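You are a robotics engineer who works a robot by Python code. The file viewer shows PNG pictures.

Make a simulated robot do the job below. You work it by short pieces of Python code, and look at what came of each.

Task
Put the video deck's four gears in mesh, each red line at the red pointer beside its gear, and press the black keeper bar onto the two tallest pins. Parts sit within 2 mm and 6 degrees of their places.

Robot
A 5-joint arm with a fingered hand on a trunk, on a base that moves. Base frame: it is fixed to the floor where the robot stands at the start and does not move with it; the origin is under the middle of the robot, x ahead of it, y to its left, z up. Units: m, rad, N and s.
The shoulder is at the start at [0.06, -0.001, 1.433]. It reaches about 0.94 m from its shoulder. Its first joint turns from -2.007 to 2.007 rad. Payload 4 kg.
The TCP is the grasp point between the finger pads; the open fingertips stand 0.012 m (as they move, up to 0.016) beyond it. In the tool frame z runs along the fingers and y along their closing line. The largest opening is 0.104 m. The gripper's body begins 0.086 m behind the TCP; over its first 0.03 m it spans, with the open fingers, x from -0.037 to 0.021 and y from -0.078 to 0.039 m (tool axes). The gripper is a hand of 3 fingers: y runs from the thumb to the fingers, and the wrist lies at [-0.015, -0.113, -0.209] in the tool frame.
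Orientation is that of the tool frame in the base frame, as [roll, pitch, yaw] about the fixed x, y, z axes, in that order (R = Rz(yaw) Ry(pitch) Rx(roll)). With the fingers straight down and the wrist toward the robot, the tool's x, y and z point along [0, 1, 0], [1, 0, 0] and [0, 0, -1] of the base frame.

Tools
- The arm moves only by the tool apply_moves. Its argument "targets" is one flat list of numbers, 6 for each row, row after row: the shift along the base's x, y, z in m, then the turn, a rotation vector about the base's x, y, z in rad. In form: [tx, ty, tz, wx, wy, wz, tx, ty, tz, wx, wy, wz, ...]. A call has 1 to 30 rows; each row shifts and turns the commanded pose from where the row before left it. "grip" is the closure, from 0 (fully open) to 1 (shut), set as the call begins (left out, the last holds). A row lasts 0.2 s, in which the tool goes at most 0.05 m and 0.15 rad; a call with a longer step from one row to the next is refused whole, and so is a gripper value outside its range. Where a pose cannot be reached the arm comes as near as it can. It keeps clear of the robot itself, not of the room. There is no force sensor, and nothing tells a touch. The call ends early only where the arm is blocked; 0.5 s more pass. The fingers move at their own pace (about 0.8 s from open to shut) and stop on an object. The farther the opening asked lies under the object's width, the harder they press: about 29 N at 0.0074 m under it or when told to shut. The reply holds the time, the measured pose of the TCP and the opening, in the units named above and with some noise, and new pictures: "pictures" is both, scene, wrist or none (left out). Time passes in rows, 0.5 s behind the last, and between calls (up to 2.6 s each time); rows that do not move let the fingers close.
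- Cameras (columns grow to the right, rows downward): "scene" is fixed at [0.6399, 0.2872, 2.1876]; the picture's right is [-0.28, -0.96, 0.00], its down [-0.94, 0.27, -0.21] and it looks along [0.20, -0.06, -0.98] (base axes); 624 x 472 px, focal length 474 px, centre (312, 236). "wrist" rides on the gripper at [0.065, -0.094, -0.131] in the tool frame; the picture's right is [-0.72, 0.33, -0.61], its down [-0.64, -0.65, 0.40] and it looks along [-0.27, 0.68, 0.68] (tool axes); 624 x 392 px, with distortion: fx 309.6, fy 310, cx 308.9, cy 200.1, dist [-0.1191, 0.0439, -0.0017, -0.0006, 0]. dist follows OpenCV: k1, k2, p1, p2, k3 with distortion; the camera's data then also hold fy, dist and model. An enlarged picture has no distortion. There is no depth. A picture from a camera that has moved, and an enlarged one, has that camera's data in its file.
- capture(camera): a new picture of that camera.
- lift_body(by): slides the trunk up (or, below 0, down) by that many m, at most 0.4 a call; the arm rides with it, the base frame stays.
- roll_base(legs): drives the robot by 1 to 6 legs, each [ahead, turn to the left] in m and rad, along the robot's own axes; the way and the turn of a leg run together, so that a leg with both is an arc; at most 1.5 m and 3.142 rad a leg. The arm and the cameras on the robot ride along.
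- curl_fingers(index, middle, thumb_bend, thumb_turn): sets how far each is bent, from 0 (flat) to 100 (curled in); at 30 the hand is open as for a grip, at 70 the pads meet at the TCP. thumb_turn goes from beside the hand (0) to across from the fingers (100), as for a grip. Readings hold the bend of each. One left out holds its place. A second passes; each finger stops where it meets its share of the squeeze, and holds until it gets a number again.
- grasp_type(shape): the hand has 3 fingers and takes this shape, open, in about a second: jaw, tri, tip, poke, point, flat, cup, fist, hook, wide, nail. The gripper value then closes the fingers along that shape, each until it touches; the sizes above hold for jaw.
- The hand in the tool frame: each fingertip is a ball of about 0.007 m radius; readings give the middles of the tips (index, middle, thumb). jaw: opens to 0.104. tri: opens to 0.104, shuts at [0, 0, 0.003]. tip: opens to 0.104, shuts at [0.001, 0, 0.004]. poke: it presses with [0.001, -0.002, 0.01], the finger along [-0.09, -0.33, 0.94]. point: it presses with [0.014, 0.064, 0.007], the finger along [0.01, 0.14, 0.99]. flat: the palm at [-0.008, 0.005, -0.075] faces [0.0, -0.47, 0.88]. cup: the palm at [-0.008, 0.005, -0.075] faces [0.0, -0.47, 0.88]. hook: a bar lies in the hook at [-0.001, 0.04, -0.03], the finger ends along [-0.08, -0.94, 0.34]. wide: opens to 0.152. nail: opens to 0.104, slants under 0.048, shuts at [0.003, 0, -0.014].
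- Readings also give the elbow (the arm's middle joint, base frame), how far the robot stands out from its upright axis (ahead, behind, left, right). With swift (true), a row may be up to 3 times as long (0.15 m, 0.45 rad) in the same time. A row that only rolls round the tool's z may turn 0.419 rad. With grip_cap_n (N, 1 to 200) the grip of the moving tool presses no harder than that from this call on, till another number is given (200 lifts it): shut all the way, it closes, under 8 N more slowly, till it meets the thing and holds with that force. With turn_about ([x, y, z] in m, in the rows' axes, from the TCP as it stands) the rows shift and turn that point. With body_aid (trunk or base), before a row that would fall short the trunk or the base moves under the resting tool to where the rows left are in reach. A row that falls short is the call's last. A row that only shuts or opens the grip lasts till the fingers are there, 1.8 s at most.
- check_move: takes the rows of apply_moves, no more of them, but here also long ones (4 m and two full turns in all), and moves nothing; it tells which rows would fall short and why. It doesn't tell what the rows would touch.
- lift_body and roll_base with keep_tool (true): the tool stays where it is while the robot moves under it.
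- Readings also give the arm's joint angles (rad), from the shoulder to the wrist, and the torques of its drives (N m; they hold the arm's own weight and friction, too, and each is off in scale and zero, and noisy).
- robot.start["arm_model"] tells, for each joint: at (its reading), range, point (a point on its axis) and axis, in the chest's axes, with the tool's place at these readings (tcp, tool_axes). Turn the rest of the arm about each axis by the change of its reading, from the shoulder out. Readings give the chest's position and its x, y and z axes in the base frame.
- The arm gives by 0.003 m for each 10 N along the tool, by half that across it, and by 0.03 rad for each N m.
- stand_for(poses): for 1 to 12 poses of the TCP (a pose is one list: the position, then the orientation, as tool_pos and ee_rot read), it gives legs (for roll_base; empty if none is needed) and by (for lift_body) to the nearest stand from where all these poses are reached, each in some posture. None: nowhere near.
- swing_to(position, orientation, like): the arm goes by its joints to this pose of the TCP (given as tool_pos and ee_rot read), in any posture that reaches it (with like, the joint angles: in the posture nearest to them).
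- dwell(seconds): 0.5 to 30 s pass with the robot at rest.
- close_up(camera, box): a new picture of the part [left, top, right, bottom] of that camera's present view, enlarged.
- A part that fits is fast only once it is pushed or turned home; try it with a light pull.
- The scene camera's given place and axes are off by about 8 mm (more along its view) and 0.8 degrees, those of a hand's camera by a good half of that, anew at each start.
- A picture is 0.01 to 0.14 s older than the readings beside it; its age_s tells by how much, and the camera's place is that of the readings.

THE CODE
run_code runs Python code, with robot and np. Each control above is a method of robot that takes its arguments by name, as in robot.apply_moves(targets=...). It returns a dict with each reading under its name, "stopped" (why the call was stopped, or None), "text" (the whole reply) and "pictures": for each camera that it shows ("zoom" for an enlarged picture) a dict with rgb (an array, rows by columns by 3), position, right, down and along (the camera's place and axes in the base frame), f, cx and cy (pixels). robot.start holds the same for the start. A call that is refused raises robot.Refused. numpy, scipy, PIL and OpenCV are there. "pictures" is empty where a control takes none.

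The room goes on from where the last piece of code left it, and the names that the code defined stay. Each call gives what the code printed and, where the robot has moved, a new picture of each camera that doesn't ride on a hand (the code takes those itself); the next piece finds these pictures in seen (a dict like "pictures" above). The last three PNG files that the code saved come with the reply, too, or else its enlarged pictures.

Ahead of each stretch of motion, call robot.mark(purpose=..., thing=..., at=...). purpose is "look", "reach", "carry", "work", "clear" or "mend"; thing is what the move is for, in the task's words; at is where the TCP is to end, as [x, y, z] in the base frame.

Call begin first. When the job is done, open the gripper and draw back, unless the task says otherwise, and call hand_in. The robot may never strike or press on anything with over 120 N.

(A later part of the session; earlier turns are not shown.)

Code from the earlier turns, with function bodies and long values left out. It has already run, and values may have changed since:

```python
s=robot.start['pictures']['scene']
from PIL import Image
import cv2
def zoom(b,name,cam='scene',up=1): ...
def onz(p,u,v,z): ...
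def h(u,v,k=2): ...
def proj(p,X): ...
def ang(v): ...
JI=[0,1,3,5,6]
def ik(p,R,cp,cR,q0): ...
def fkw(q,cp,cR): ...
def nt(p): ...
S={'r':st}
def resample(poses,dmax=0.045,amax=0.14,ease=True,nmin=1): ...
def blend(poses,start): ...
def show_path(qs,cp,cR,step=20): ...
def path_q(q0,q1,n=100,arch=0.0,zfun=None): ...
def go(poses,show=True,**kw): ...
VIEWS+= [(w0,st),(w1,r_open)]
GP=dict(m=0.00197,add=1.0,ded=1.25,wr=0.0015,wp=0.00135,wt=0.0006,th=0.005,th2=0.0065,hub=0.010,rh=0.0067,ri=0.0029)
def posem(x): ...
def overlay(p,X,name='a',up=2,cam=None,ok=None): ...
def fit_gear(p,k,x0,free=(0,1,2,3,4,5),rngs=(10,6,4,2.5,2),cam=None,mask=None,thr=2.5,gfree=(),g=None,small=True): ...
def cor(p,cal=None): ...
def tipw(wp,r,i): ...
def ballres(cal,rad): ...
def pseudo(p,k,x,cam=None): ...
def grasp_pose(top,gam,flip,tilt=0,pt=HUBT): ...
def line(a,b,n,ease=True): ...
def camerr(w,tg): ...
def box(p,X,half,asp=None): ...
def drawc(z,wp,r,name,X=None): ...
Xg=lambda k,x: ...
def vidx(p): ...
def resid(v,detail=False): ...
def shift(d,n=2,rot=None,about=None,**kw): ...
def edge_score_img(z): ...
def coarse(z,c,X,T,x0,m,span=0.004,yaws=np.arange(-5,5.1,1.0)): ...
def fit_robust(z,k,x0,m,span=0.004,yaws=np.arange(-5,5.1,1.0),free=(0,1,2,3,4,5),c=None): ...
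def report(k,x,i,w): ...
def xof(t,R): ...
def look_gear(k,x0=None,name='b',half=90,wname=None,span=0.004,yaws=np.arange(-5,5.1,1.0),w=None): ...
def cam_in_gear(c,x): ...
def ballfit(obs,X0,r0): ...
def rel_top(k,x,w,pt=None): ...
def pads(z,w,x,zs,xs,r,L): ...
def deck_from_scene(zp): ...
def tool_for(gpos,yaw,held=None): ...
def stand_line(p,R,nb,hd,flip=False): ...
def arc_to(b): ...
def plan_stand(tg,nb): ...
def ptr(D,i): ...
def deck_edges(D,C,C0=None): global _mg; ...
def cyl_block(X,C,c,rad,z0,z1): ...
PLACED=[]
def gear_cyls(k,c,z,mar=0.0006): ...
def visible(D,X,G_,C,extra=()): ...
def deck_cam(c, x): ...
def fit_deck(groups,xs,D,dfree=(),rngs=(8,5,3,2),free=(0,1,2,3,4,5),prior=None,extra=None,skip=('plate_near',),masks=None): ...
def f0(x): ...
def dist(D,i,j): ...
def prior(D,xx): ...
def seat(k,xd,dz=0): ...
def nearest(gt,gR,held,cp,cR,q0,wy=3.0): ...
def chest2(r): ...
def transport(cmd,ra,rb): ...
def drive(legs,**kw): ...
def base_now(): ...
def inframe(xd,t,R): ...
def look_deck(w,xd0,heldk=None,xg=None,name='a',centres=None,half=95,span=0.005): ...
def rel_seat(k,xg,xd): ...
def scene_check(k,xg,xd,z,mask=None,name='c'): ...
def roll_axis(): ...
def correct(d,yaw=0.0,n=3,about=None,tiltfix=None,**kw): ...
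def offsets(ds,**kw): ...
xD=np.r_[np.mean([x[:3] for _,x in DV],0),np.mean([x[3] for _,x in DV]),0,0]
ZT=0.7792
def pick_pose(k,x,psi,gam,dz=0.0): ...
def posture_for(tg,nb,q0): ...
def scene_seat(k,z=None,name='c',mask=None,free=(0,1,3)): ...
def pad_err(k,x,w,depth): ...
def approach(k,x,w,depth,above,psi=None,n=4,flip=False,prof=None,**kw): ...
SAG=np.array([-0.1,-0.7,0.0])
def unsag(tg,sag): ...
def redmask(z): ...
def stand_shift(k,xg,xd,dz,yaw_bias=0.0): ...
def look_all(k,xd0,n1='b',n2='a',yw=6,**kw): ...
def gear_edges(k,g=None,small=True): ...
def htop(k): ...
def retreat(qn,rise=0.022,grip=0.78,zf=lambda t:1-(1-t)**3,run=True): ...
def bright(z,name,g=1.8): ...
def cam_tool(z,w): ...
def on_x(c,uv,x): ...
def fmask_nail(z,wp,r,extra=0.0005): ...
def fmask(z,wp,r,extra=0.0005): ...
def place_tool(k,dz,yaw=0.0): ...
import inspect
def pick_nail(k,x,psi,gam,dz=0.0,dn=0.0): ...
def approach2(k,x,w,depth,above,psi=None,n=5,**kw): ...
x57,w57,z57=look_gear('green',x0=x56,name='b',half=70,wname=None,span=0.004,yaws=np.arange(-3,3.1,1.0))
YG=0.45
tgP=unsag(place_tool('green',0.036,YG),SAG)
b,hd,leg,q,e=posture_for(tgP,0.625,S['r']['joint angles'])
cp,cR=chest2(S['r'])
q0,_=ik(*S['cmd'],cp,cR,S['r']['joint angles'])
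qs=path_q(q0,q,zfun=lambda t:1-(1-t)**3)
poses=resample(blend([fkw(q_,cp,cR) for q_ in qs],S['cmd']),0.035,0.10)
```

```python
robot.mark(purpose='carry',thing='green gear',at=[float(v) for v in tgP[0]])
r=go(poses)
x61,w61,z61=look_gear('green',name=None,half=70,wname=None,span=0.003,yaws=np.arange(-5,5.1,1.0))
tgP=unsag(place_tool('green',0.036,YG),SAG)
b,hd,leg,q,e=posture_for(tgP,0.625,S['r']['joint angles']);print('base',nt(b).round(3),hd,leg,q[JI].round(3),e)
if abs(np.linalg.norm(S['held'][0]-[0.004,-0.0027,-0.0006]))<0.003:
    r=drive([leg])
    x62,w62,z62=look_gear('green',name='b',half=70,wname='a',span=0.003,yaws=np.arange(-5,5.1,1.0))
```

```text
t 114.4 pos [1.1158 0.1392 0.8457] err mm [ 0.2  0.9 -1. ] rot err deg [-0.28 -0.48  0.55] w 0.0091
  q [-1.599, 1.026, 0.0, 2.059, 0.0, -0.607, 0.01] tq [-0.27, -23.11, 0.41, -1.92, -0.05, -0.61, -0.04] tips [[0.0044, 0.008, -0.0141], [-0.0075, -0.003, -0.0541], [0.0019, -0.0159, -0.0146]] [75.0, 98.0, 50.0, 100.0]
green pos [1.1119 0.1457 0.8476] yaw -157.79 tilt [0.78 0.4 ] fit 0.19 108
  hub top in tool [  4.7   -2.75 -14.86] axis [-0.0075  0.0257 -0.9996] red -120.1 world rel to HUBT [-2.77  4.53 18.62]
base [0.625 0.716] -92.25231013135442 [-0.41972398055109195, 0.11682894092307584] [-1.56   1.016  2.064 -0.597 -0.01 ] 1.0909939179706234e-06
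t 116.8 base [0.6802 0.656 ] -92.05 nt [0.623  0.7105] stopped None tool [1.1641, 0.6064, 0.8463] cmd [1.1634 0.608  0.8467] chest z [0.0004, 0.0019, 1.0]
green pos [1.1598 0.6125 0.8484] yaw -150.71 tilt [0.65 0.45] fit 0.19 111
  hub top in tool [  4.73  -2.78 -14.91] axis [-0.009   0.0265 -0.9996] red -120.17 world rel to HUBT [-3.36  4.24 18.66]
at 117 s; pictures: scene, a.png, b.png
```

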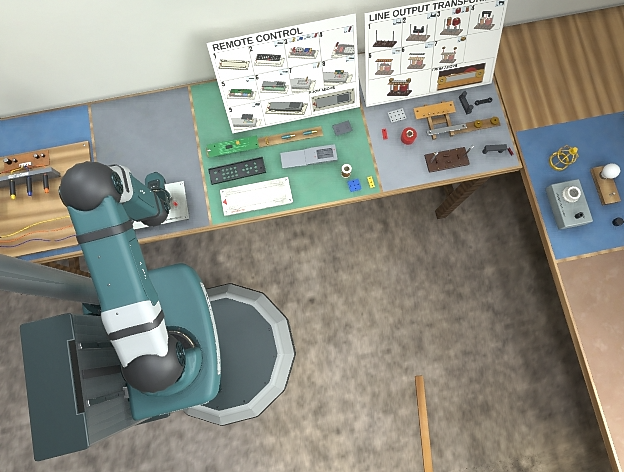

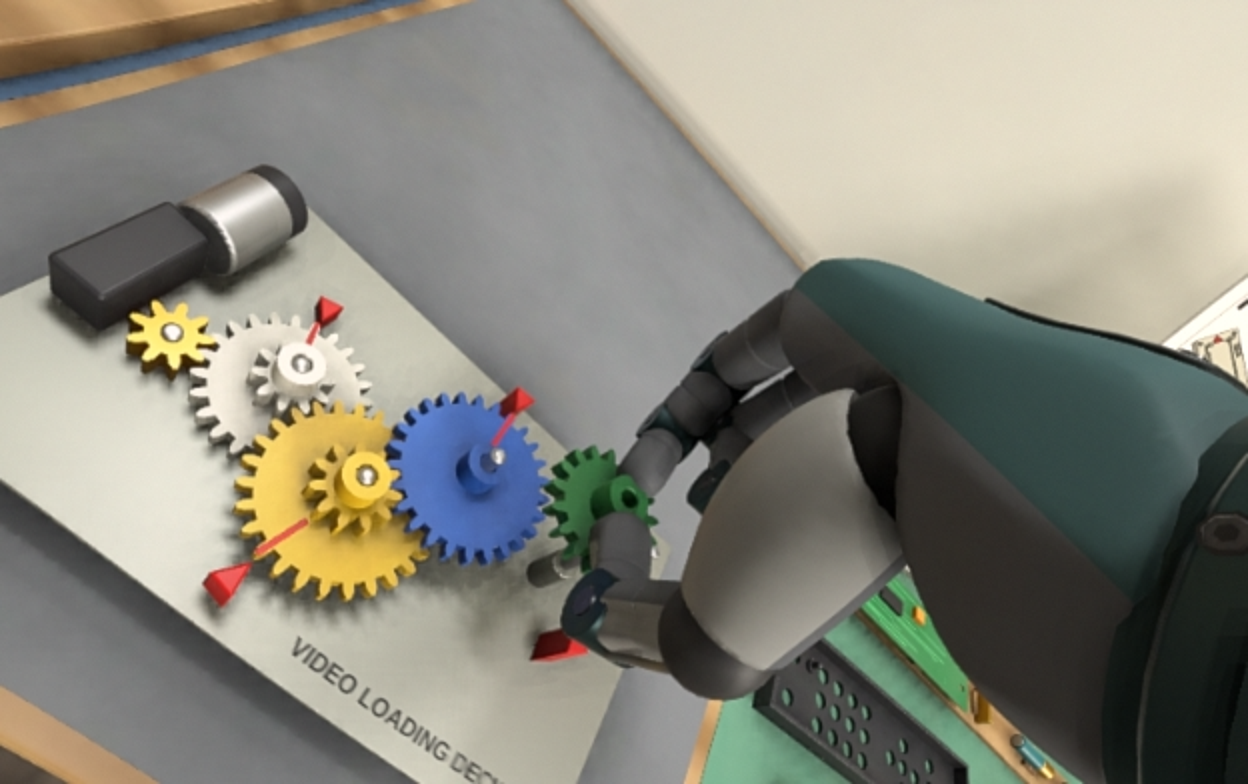

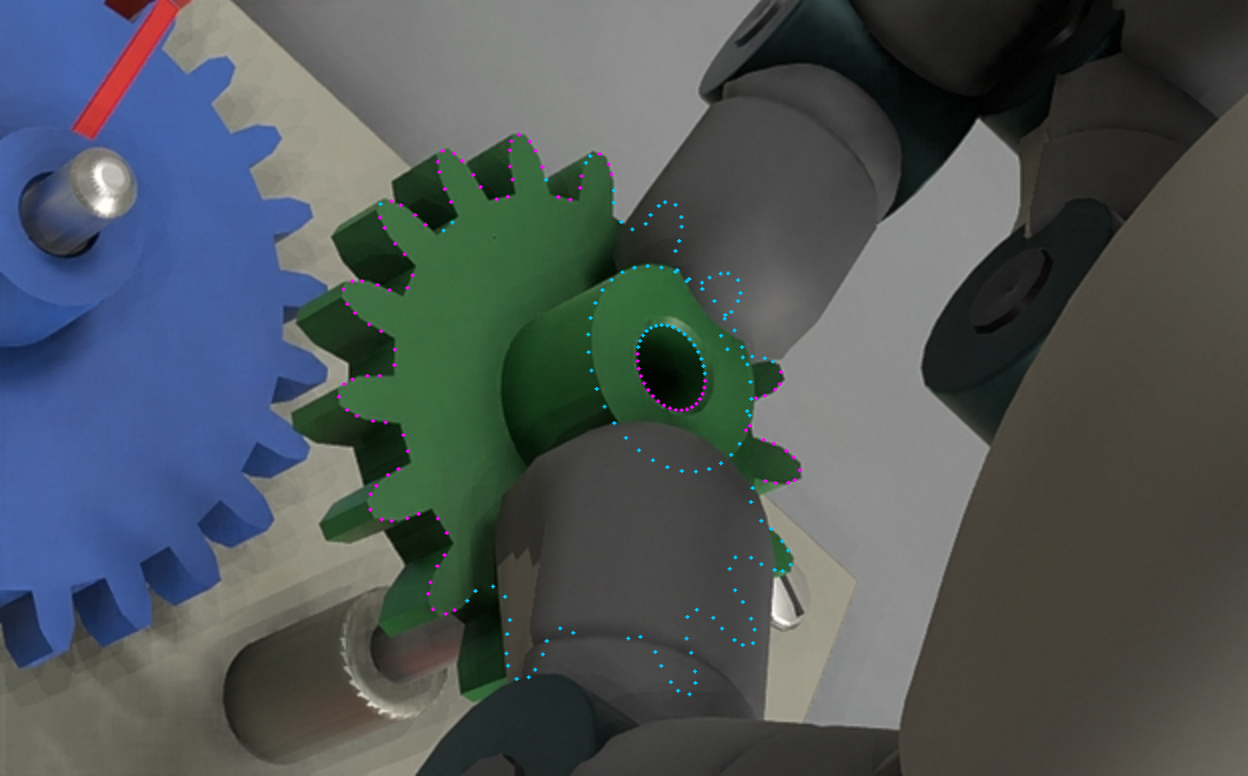

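```python
CG=[[0.0,0.01,0.005],[0.0,-0.085,0.012]]
xd62=look_deck(w62,xD,'green',x62,name='a',centres=CG)
rel_seat('green',x62,xd62)
def wrist_seat(k,w,xd,name=None,half=70,free=(0,1,2,3),maskg=None):
    ts,Rs=seat(k,xd);x0=xof(ts,Rs);z=zoom(box(w,ts+[0,0,0.006],half),None,cam='wrist');m=fmask(z,w,S['r'],0.002);c=cor(z)
    if maskg is not None:
        m0=m;t,R=posem(maskg[0]);pts=np.array([t+R@[maskg[1]*np.cos(a),maskg[1]*np.sin(a),zz] for a in np.linspace(0,6.28,24) for zz in(0,0.005)]);hull=cv2.convexHull(proj(c,pts).astype(np.float32))
        m=lambda uv:m0(uv)&np.array([cv2.pointPolygonTest(hull,(float(a),float(b_)),False)<0 for a,b_ in uv])
    x,i=fit_gear(z,k,x0,free=free,rngs=(7,4,2.5,1.5),cam=c,mask=m)
    if name: overlay(z,i['X'],name,cam=c,ok=i['ok'])
    print('  fit',round(i['med'],2),i['n'],end=' ');rel_seat(k,x,xd);return x
xb62=wrist_seat('blue',w62,xd62,'b',maskg=(x62,0.0195),free=(0,1,2,3,4,5))
wrist_seat('yel',w62,xd62);wrist_seat('white',w62,xd62)
```

```text
deck [1.1573 0.6997 0.7959] [ 0.2  -0.14 -0.04] [(0.21, 122, 125), (0.11, 42, 44), (0.26, 205, 211)]
green vs seat: bottom [-2.12 13.7  35.3 ] top [-2.01 13.51 49.1 ] rot [0.8  0.47 1.99]
  fit 0.17 288 blue vs seat: bottom [-0.29 -0.1  -0.04] top [-0.26 -0.13 13.76] rot [ 0.11  0.13 -0.29]
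  fit 0.18 326 yel vs seat: bottom [ 0.05 -0.14 -0.08] top [ 0.05 -0.14 20.72] rot [ 0.   -0.01 -2.47]
  fit 0.16 310 white vs seat: bottom [ 0.19 -0.15  0.05] top [ 0.19 -0.15 20.85] rot [-0.    0.01  2.09]
at 117 s; pictures: a.png, b.png
```

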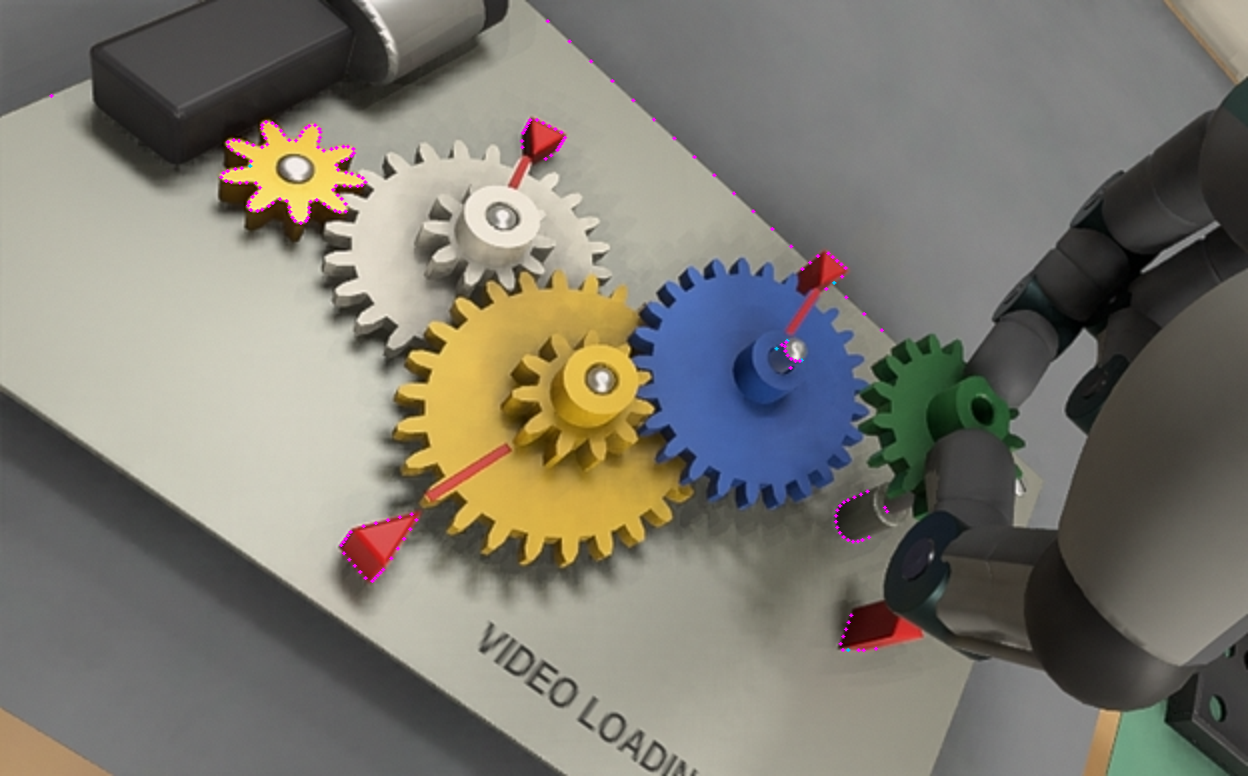

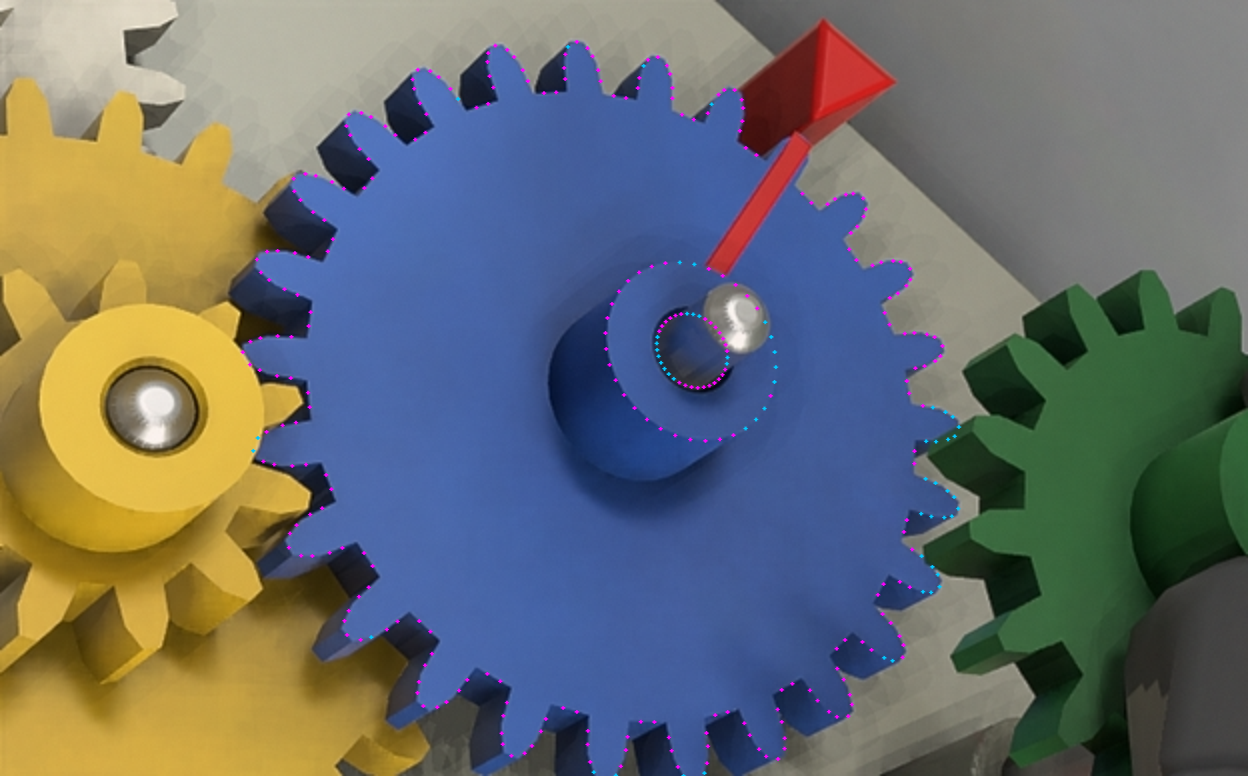

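```python
def outline(N,c,yaw,g=GP):
    r=N*g['m']/2;rr=r-g['ded']*g['m'];ra=r+g['add']*g['m'];pts=[]
    for i in range(N):
        a=yaw+2*np.pi*i/N;Rm=np.array([[np.cos(a),-np.sin(a)],[np.sin(a),np.cos(a)]])
        for x_,y_ in [(rr,-g['wr']),(r,-g['wp']),(ra,-g['wt']),(ra,g['wt']),(r,g['wp']),(rr,g['wr'])]: pts.append(c+Rm@[x_,y_])
    return np.array(pts)
def clearance(A,B):
    Af=(A*1e3).astype(np.float32);Bf=(B*1e3).astype(np.float32)
    return min(min(-cv2.pointPolygonTest(Af,tuple(map(float,p_)),True) for p_ in Bf),min(-cv2.pointPolygonTest(Bf,tuple(map(float,p_)),True) for p_ in Af))
ts,Rs=seat('green',xd62);yg=np.radians(ang(Rs[:,0]))
for dy in np.arange(-3,4.1,0.5): print(dy,round(clearance(outline(26,xb62[:2]-ts[:2],xb62[3]),outline(17,np.zeros(2),yg+np.radians(dy))),2),end=' | ')
```

```text
-3.0 -0.7 | -2.5 -0.56 | -2.0 -0.41 | -1.5 -0.27 | -1.0 -0.12 | -0.5 0.01 | 0.0 0.14 | 0.5 0.27 | 1.0 0.4 | 1.5 0.4 | 2.0 0.26 | 2.5 0.11 | 3.0 -0.04 | 3.5 -0.18 | 4.0 -0.33 |
at 117 s; pictures: none, as the robot has not moved
```

```python
t_,R_=posem(x62);ts,Rs=seat('green',xd62,0.0255)
r=correct(ts-t_,yaw=0.7-1.99,n=4,tiltfix=(-0.5,-0.47))
x63,xd63,d63,e63=look_all('green',xd62,centres=CG)
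```

```text
plan q [-1.57   1.047  2.039 -0.609  0.012] left-over rot [ 0.23 -0.01  0.  ]
t 118.0 pos [1.1654 0.5913 0.8369] err mm [-0.1 -2.9 -0.1] rot err deg [-0.21 -0.36  0.38] w 0.0091
  q [-1.571, 1.056, 0.0, 2.04, 0.0, -0.627, 0.005] tq [0.4, -23.84, 0.32, -2.24, -0.14, -0.58, -0.08] tips [[0.0044, 0.008, -0.0141], [-0.0075, -0.003, -0.0541], [0.0019, -0.0159, -0.0146]] [75.0, 98.0, 50.0, 100.0]
green pos [1.1603 0.597  0.8377] yaw -152.13 tilt [0.53 0.12] fit 0.17 114
  hub top in tool [  4.8   -2.81 -14.98] axis [-0.0076  0.0282 -0.9996] red -120.2 world rel to HUBT [-3.42  4.42 18.7 ]
deck [1.1563 0.6989 0.795 ] [ 0.12 -0.11 -0.02] [(0.23, 120, 124), (0.18, 44, 49), (0.26, 216, 220)]
green vs seat: bottom [-0.55 -0.97 25.55] top [-0.51 -1.13 39.35] rot [0.65 0.14 0.66]
at 118 s; pictures: scene, b.png, a.png
```

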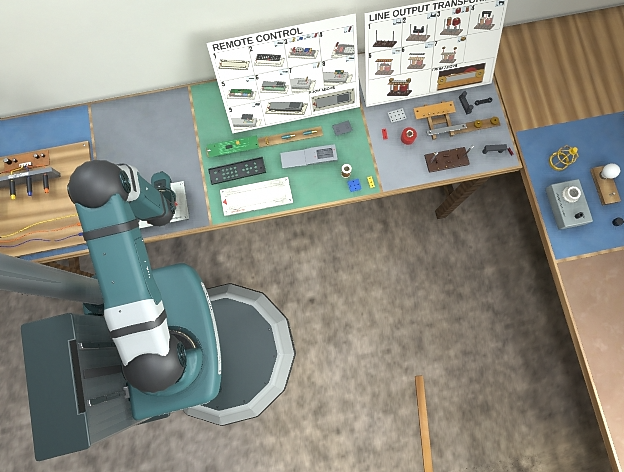

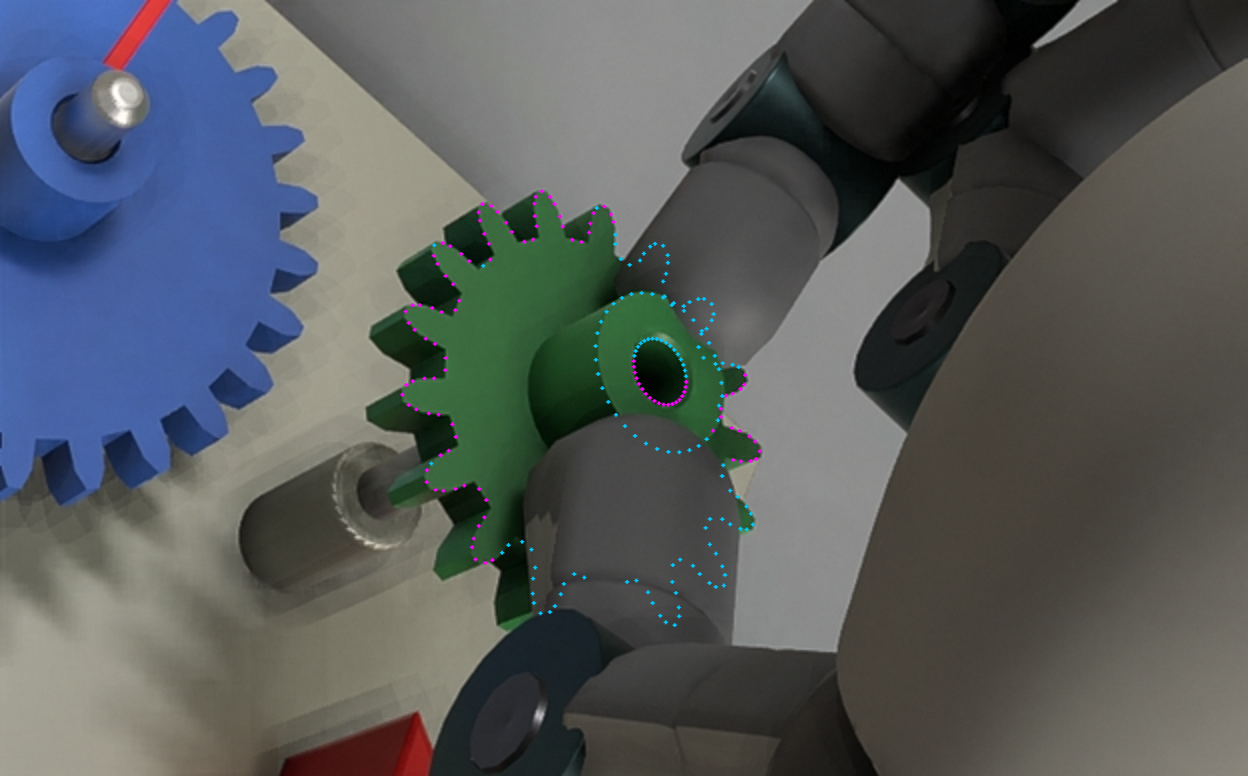

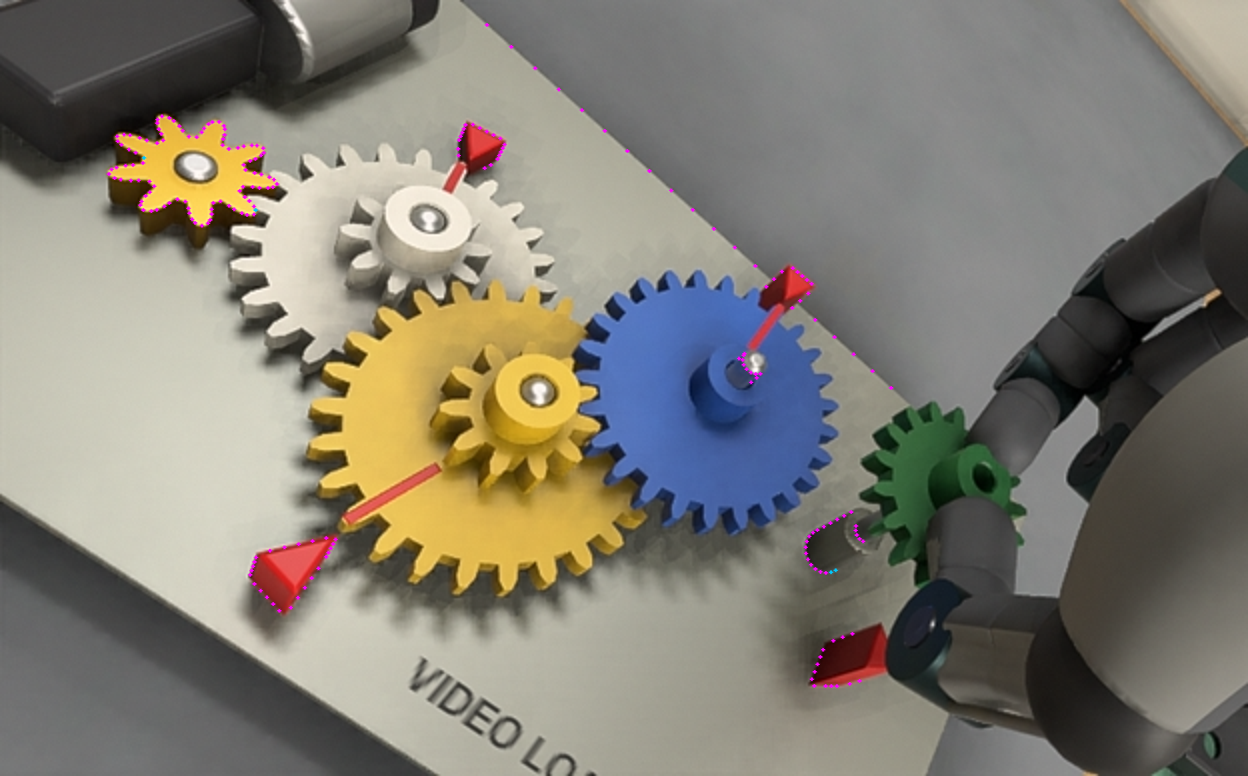

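```python
r=offsets([[0.3,0.5,-0.8],[0.55,0.95,-1.6]])
x64,xd64,d64,e64=look_all('green',xd63,centres=CG,n1=None,n2=None)
```

```text
t 118.7 pos [1.1658 0.5917 0.834 ] err mm [-0.2 -3.5 -1.4] rot err deg [-0.21 -0.36  0.38] w 0.0091
  q [-1.573, 1.063, 0.0, 2.035, 0.0, -0.627, 0.005] tq [-0.3, -23.98, -0.04, -2.18, -0.04, -0.63, -0.08] tips [[0.0044, 0.008, -0.0141], [-0.0075, -0.003, -0.0541], [0.0019, -0.0159, -0.0146]] [75.0, 98.0, 50.0, 100.0]
green pos [1.1616 0.5985 0.836 ] yaw -152.05 tilt [0.62 0.18] fit 0.16 115
  hub top in tool [  4.81  -2.83 -14.99] axis [-0.0082  0.0286 -0.9996] red -120.2 world rel to HUBT [-3.43  4.41 18.72]
deck [1.1571 0.7    0.7955] [ 0.17 -0.03 -0.03] [(0.23, 118, 123), (0.17, 44, 46), (0.26, 206, 213)]
green vs seat: bottom [-0.06 -0.5  23.42] top [-0.01 -0.66 37.22] rot [0.65 0.2  0.7 ]
at 119 s; pictures: scene, 429_zoom.png, 430_zoom.png, 431_zoom.png
```

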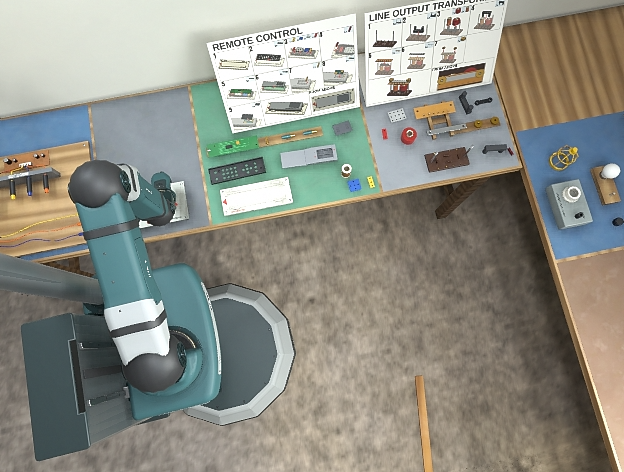

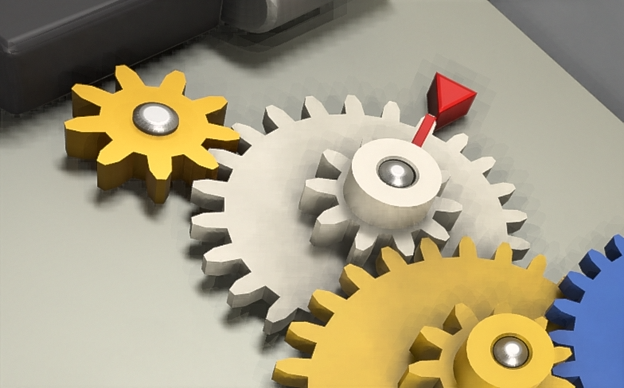

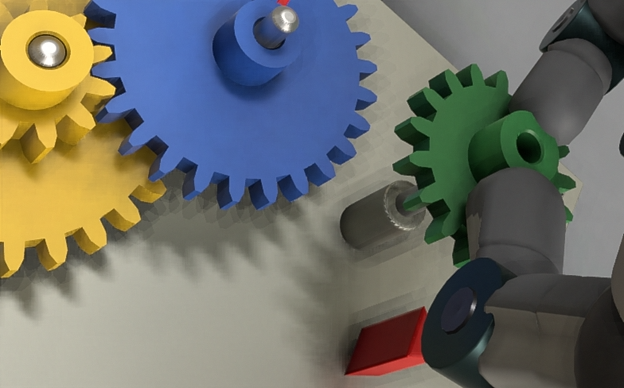

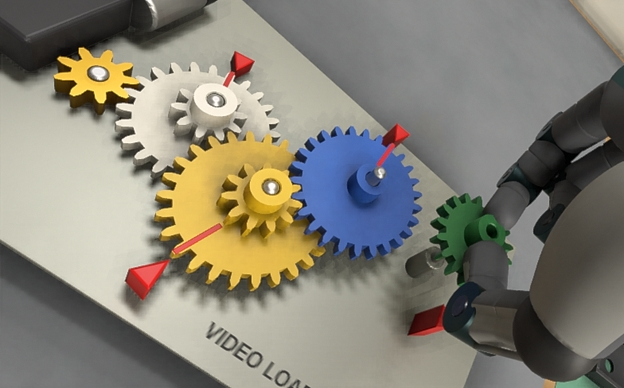

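```python
r=offsets([[0.05,0.55,-0.7],[0.05,0.6,-2.5],[0.05,0.6,-5.5],[0.05,0.6,-9.5],[0.05,0.6,-13.5],[0.05,0.6,-16.0]])
x65,xd65,d65,e65=look_all('green',xd64,centres=CG,n1='b',n2=None)
```

```text
t 120.4 pos [1.1661 0.5925 0.8202] err mm [ 0.  -3.3  0.8] rot err deg [-0.09 -0.36  0.44] w 0.0083
  q [-1.574, 1.11, 0.0, 2.004, 0.0, -0.644, 0.007] tq [-0.39, -24.41, 0.16, -2.36, -0.03, -0.76, 0.02] tips [[0.0044, 0.008, -0.0141], [-0.0075, -0.003, -0.0541], [0.0022, -0.0156, -0.0152]] [75.0, 98.0, 50.0, 100.0]
green pos [1.1628 0.5969 0.8189] yaw -151.21 tilt [-0.97 -0.41] fit 0.15 112
  hub top in tool [  4.65  -3.15 -15.14] axis [ 0.0225  0.016  -0.9996] red -121.07 world rel to HUBT [-3.74  4.19 18.88]
deck [1.1579 0.6981 0.7941] [0.07 0.12 0.06] [(0.19, 116, 123), (0.21, 25, 27), (0.25, 188, 194)]
green vs seat: bottom [ 0.48 -0.1   8.03] top [ 0.37  0.16 21.83] rot [-1.09 -0.46  1.64]
at 120 s; pictures: scene, b.png
```

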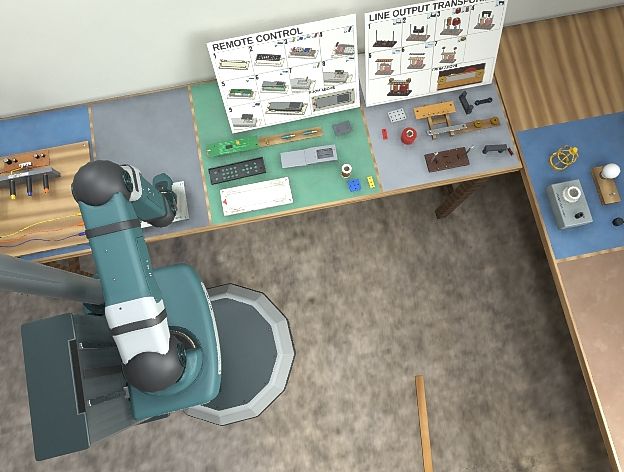

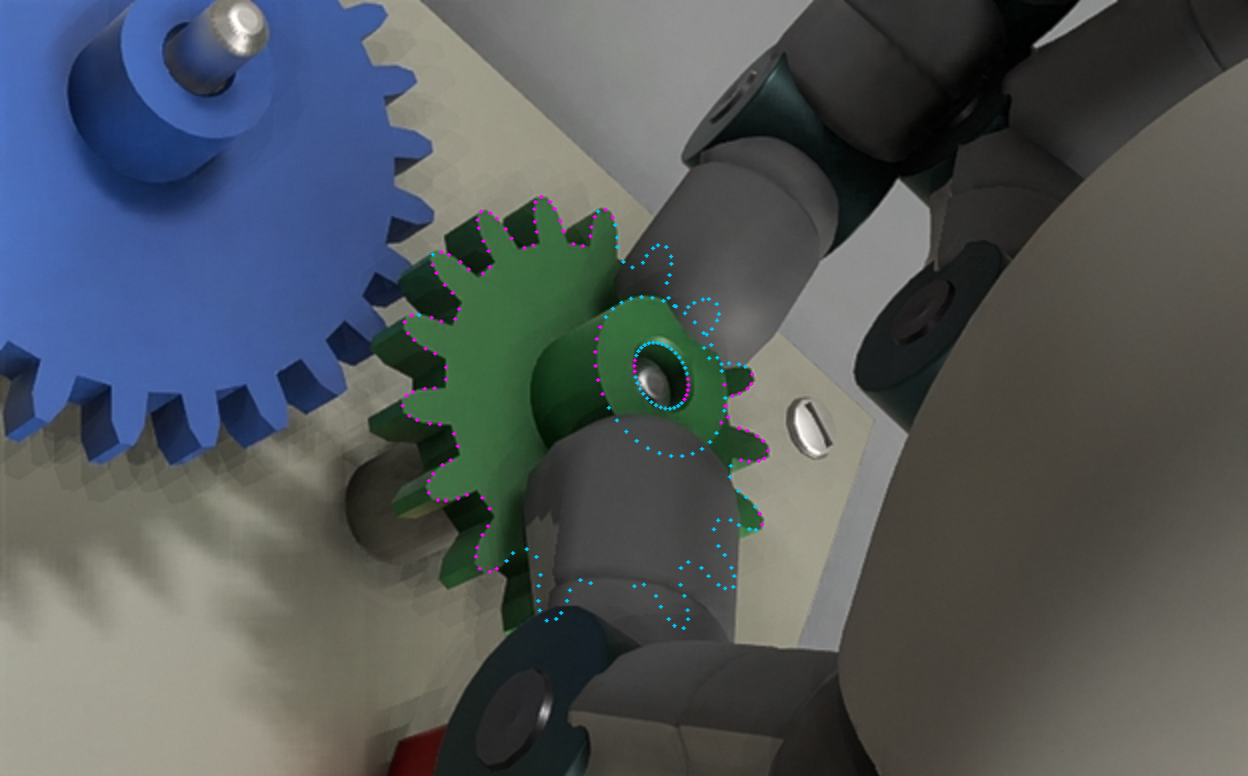

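```python
r=offsets([[-0.2,0,-1.8],[-0.3,0,-3.2],[-0.3,0,-4.6],[-0.3,0,-6.2],[-0.3,0,-7.6]])
x66,xd66,d66,e66=look_all('green',xd65,centres=CG,n1='b',n2=None)
xb66=wrist_seat('blue',S['w'],xd66,None,maskg=(x66,0.0195))
```

```text
t 121.9 pos [1.1645 0.5918 0.812 ] err mm [-1.3 -4.   0.2] rot err deg [-0.09 -0.36  0.44] w 0.0064
  q [-1.574, 1.131, 0.0, 1.991, 0.0, -0.651, 0.007] tq [-1.08, -23.99, 0.28, -2.52, -0.11, -0.87, 0.08] tips [[0.0037, 0.008, -0.013], [-0.0081, -0.0022, -0.0581], [0.0024, -0.0145, -0.0151]] [75.0, 100.0, 50.0, 100.0]
green pos [1.1623 0.5981 0.812 ] yaw -152.43 tilt [-0.16  0.34] fit 0.14 100
  hub top in tool [  4.68  -2.26 -14.69] axis [ 0.0069  0.0328 -0.9994] red -119.85 world rel to HUBT [-2.89  4.23 18.43]
deck [1.1578 0.6989 0.7946] [ 0.06 -0.08 -0.1 ] [(0.16, 112, 121), (0.32, 14, 14), (0.25, 177, 181)]
green vs seat: bottom [0.2  0.22 0.31] top [ 0.3   0.24 14.11] rot [-0.09  0.44  0.42]
  fit 0.24 223 blue vs seat: bottom [-0.11 -0.08 -0.15] top [-0.11 -0.08 13.65] rot [ 0.   -0.   -0.27]
at 122 s; pictures: scene, b.png
```

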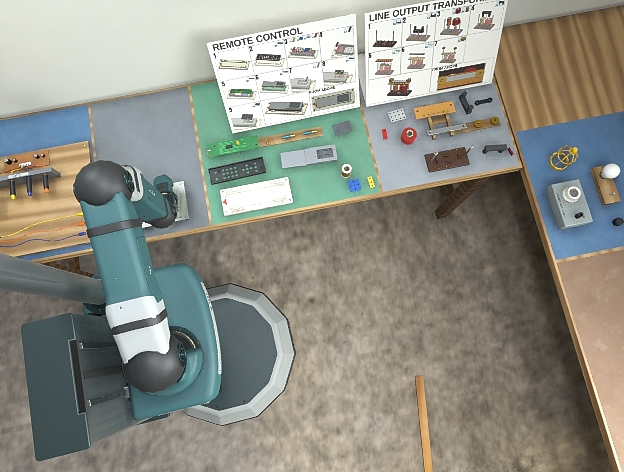

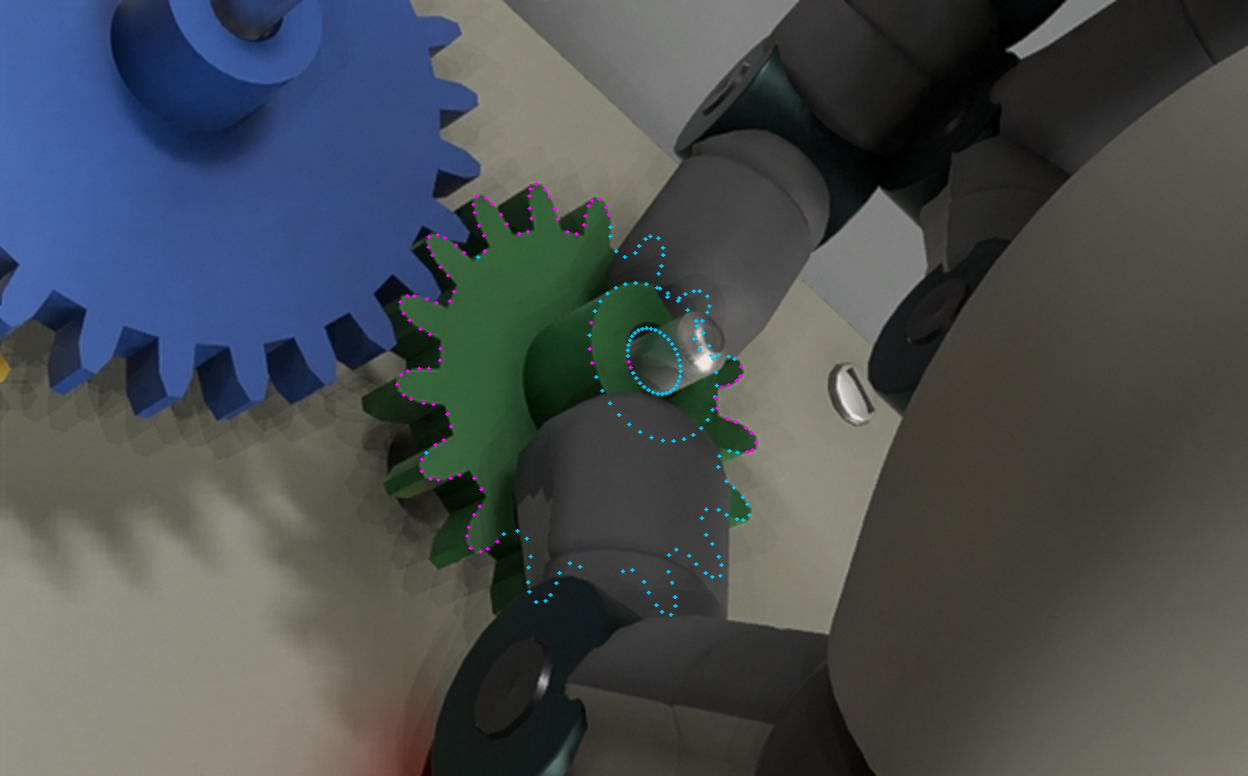

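```python
PLACED.append('green') if 'green' not in PLACED else None
XB=np.array([1.21,-0.45,0.785])
zb=zoom(box(s,XB,14),'a',up=2)
zb2=zoom(box(s,XB,50),'b',up=2)
zb3=zoom([380,60,624,245],'c',up=2)
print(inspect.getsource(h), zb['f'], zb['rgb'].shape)
```

```text
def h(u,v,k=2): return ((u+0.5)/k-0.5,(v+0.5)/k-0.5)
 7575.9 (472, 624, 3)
at 122 s; pictures: a.png, b.png, c.png
```

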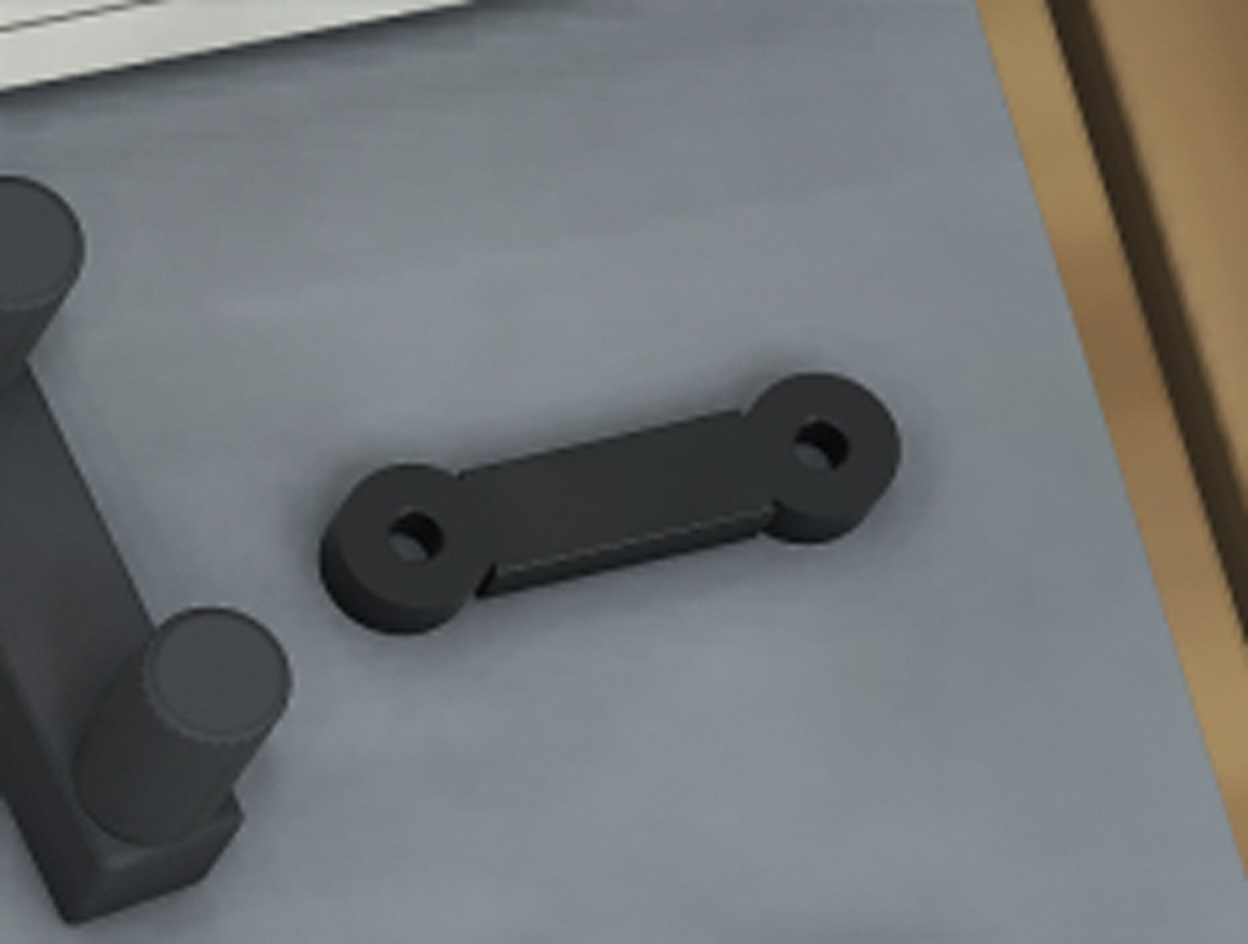

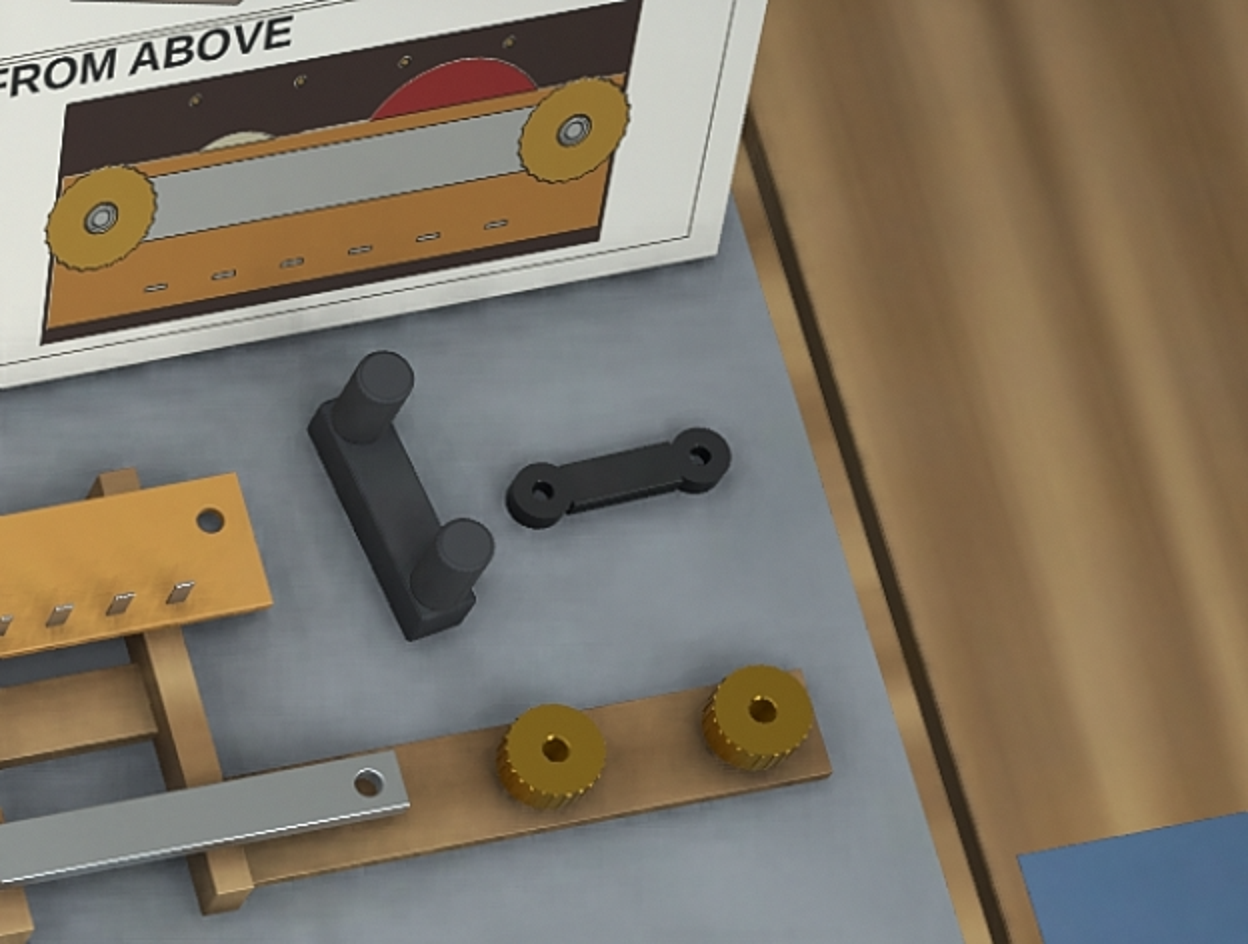

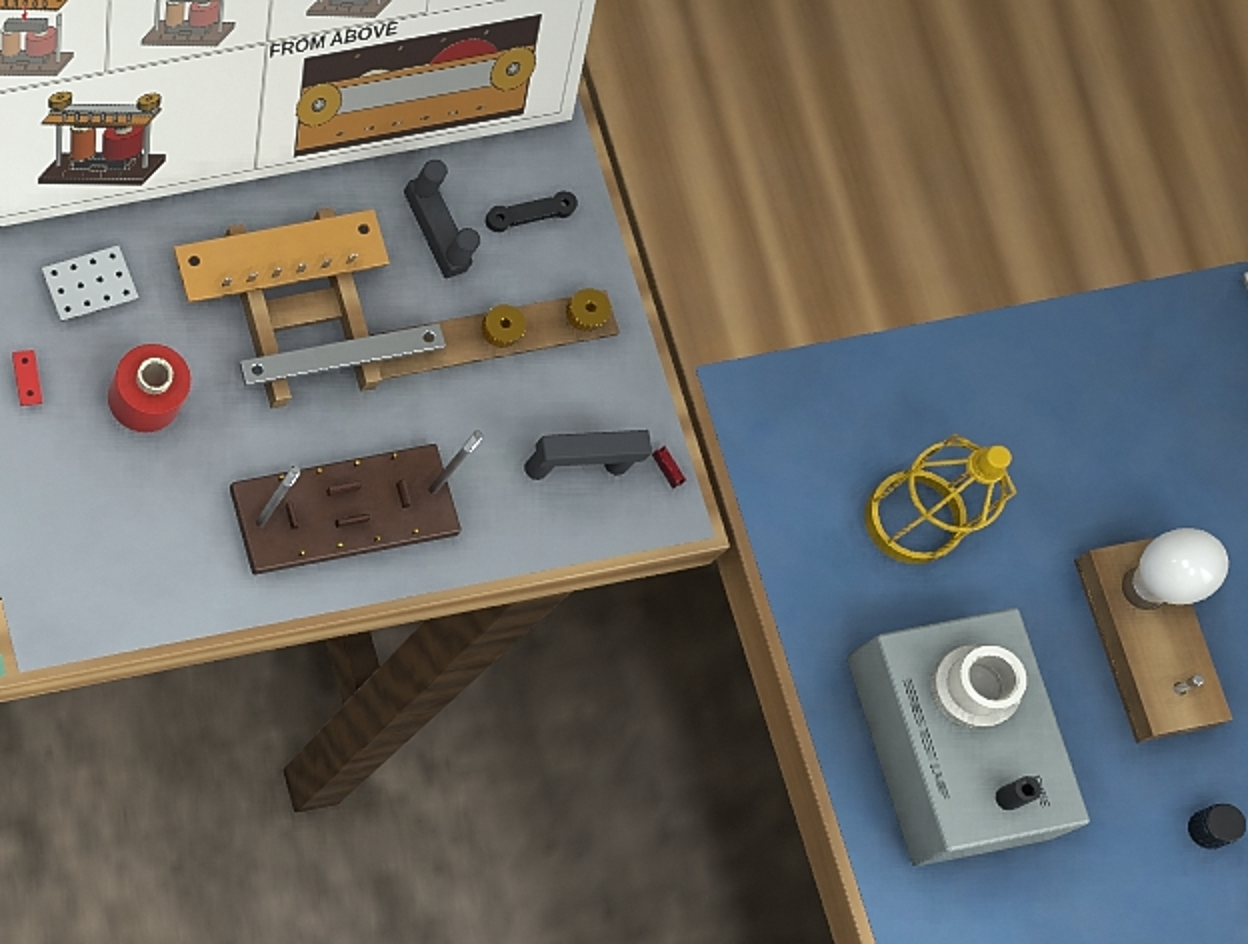

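```python
sc=robot.capture(camera='scene')['pictures']['scene'];c=cor(sc)
Image.fromarray(sc['rgb']).resize((1248,944),Image.BICUBIC).save('a.png')
for nm,uv,z_ in [('batten top',(419,376),0.01),('batten end',(427,470),0.01),('leg foot',(436,212),0),('leg foot',(446,217),0),('rbench edge',(522,172),ZT),('rbench edge',(618,465),ZT),('floor vis',(560,290),0),('floor vis',(560,290),0.3),('floor vis',(560,290),0.5),('left foot',(100,285),0)]:
    print(nm,nt(onz(c,*uv,z_)).round(3))
b0,h0=base_now()
im=np.array(Image.fromarray(sc['rgb']).resize((1248,944),Image.BICUBIC))
for z_,col in [(0.1,(255,0,0)),(0.2,(0,255,0)),(0.3,(0,0,255)),(0.4,(255,255,0))]:
    for a in np.linspace(0,6.28,40):
        uv=proj(c,np.array([b0[0]+0.286*np.cos(a),b0[1]+0.286*np.sin(a),z_]));cv2.circle(im,(int(uv[0]*2),int(uv[1]*2)),2,col,-1)
Image.fromarray(im).save('a.png')
z=zoom([400,150,624,472],'b',up=2)
print(len(VIEWS));print([(i,round(ang(np.array(v[0]['along'])[:2])),round(float(v[0]['along'][2]),2),v[1]['t']) for i,v in enumerate(VIEWS)])
```

```text
batten top [ 0.361 -0.084]
batten end [-0.02  -0.025]
leg foot [ 1.078 -0.348]
leg foot [ 1.045 -0.389]
rbench edge [ 0.988 -0.402]
rbench edge [ 0.114 -0.418]
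floor vis [ 0.605 -0.817]
floor vis [ 0.607 -0.659]
floor vis [ 0.607 -0.554]
left foot [1.043 1.27 ]
67
[(0, -49, -0.29, 0.0), (1, -140, -0.28, 7.3), (2, 156, -0.65, 11.5), (3, 156, -0.65, 14.1), (4, 156, -0.64, 15.2), (5, 156, -0.65, 16.1), (6, 156, -0.65, 17.4), (7, 156, -0.65, 18.5), (8, 160, -0.58, 20.5), (9, 160, -0.58, 22.0), (10, 160, -0.58, 23.1), (11, 160, -0.58, 24.2), (12, 160, -0.58, 25.3), (13, 160, -0.58, 26.5), (14, 153, -0.58, 31.4), (15, -34, -0.55, 37.3), (16, -33, -0.55, 38.4), (17, -33, -0.55, 39.6), (18, -34, -0.55, 40.9), (19, -27, -0.61, 43.7), (20, -20, -0.61, 47.5), (21, -21, -0.61, 48.9), (22, -21, -0.61, 49.9), (23, -21, -0.61, 51.0), (24, -21, -0.61, 52.0), (25, -21, -0.61, 53.5), (26, -25, -0.57, 55.0), (27, -31, -0.57, 58.1), (28, -31, -0.57, 59.4), (29, -31, -0.57, 60.5), (30, -31, -0.57, 62.0), (31, -31, -0.57, 63.3), (32, -67, -0.62, 67.1), (33, -60, -0.62, 69.8), (34, -60, -0.62, 71.2), (35, -60, -0.62, 72.3), (36, -60, -0.62, 73.2), (37, -60, -0.62, 76.4), (38, -60, -0.62, 76.4), (39, -60, -0.62, 77.9), (40, -60, -0.62, 78.8), (41, -60, -0.62, 80.1), (42, -60, -0.62, 81.1), (43, -60, -0.62, 82.3), (44, -60, -0.62, 83.3), (45, 170, -0.6, 88.5), (46, 170, -0.59, 90.4), (47, 167, -0.61, 91.6), (48, 168, -0.61, 92.3), (49, 168, -0.61, 93.7), (50, 168, -0.61, 93.7), (51, 168, -0.61, 94.2), (52, 166, -0.62, 95.3), (53, 166, -0.62, 96.5), (54, 167, -0.62, 97.5), (55, -47, -0.67, 106.8), (56, -47, -0.67, 108.5), (57, -47, -0.67, 109.6), (58, -47, -0.67, 110.8), (59, -47, -0.67, 111.9), (60, -47, -0.67, 111.9), (61, -29, -0.67, 114.4), (62, -22, -0.67, 116.8), (63, -23, -0.66, 118.0), (64, -23, -0.66, 118.7), (65, -23, -0.66, 120.4), (66, -23, -0.66, 121.9)]
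at 122 s; pictures: a.png, b.png
```

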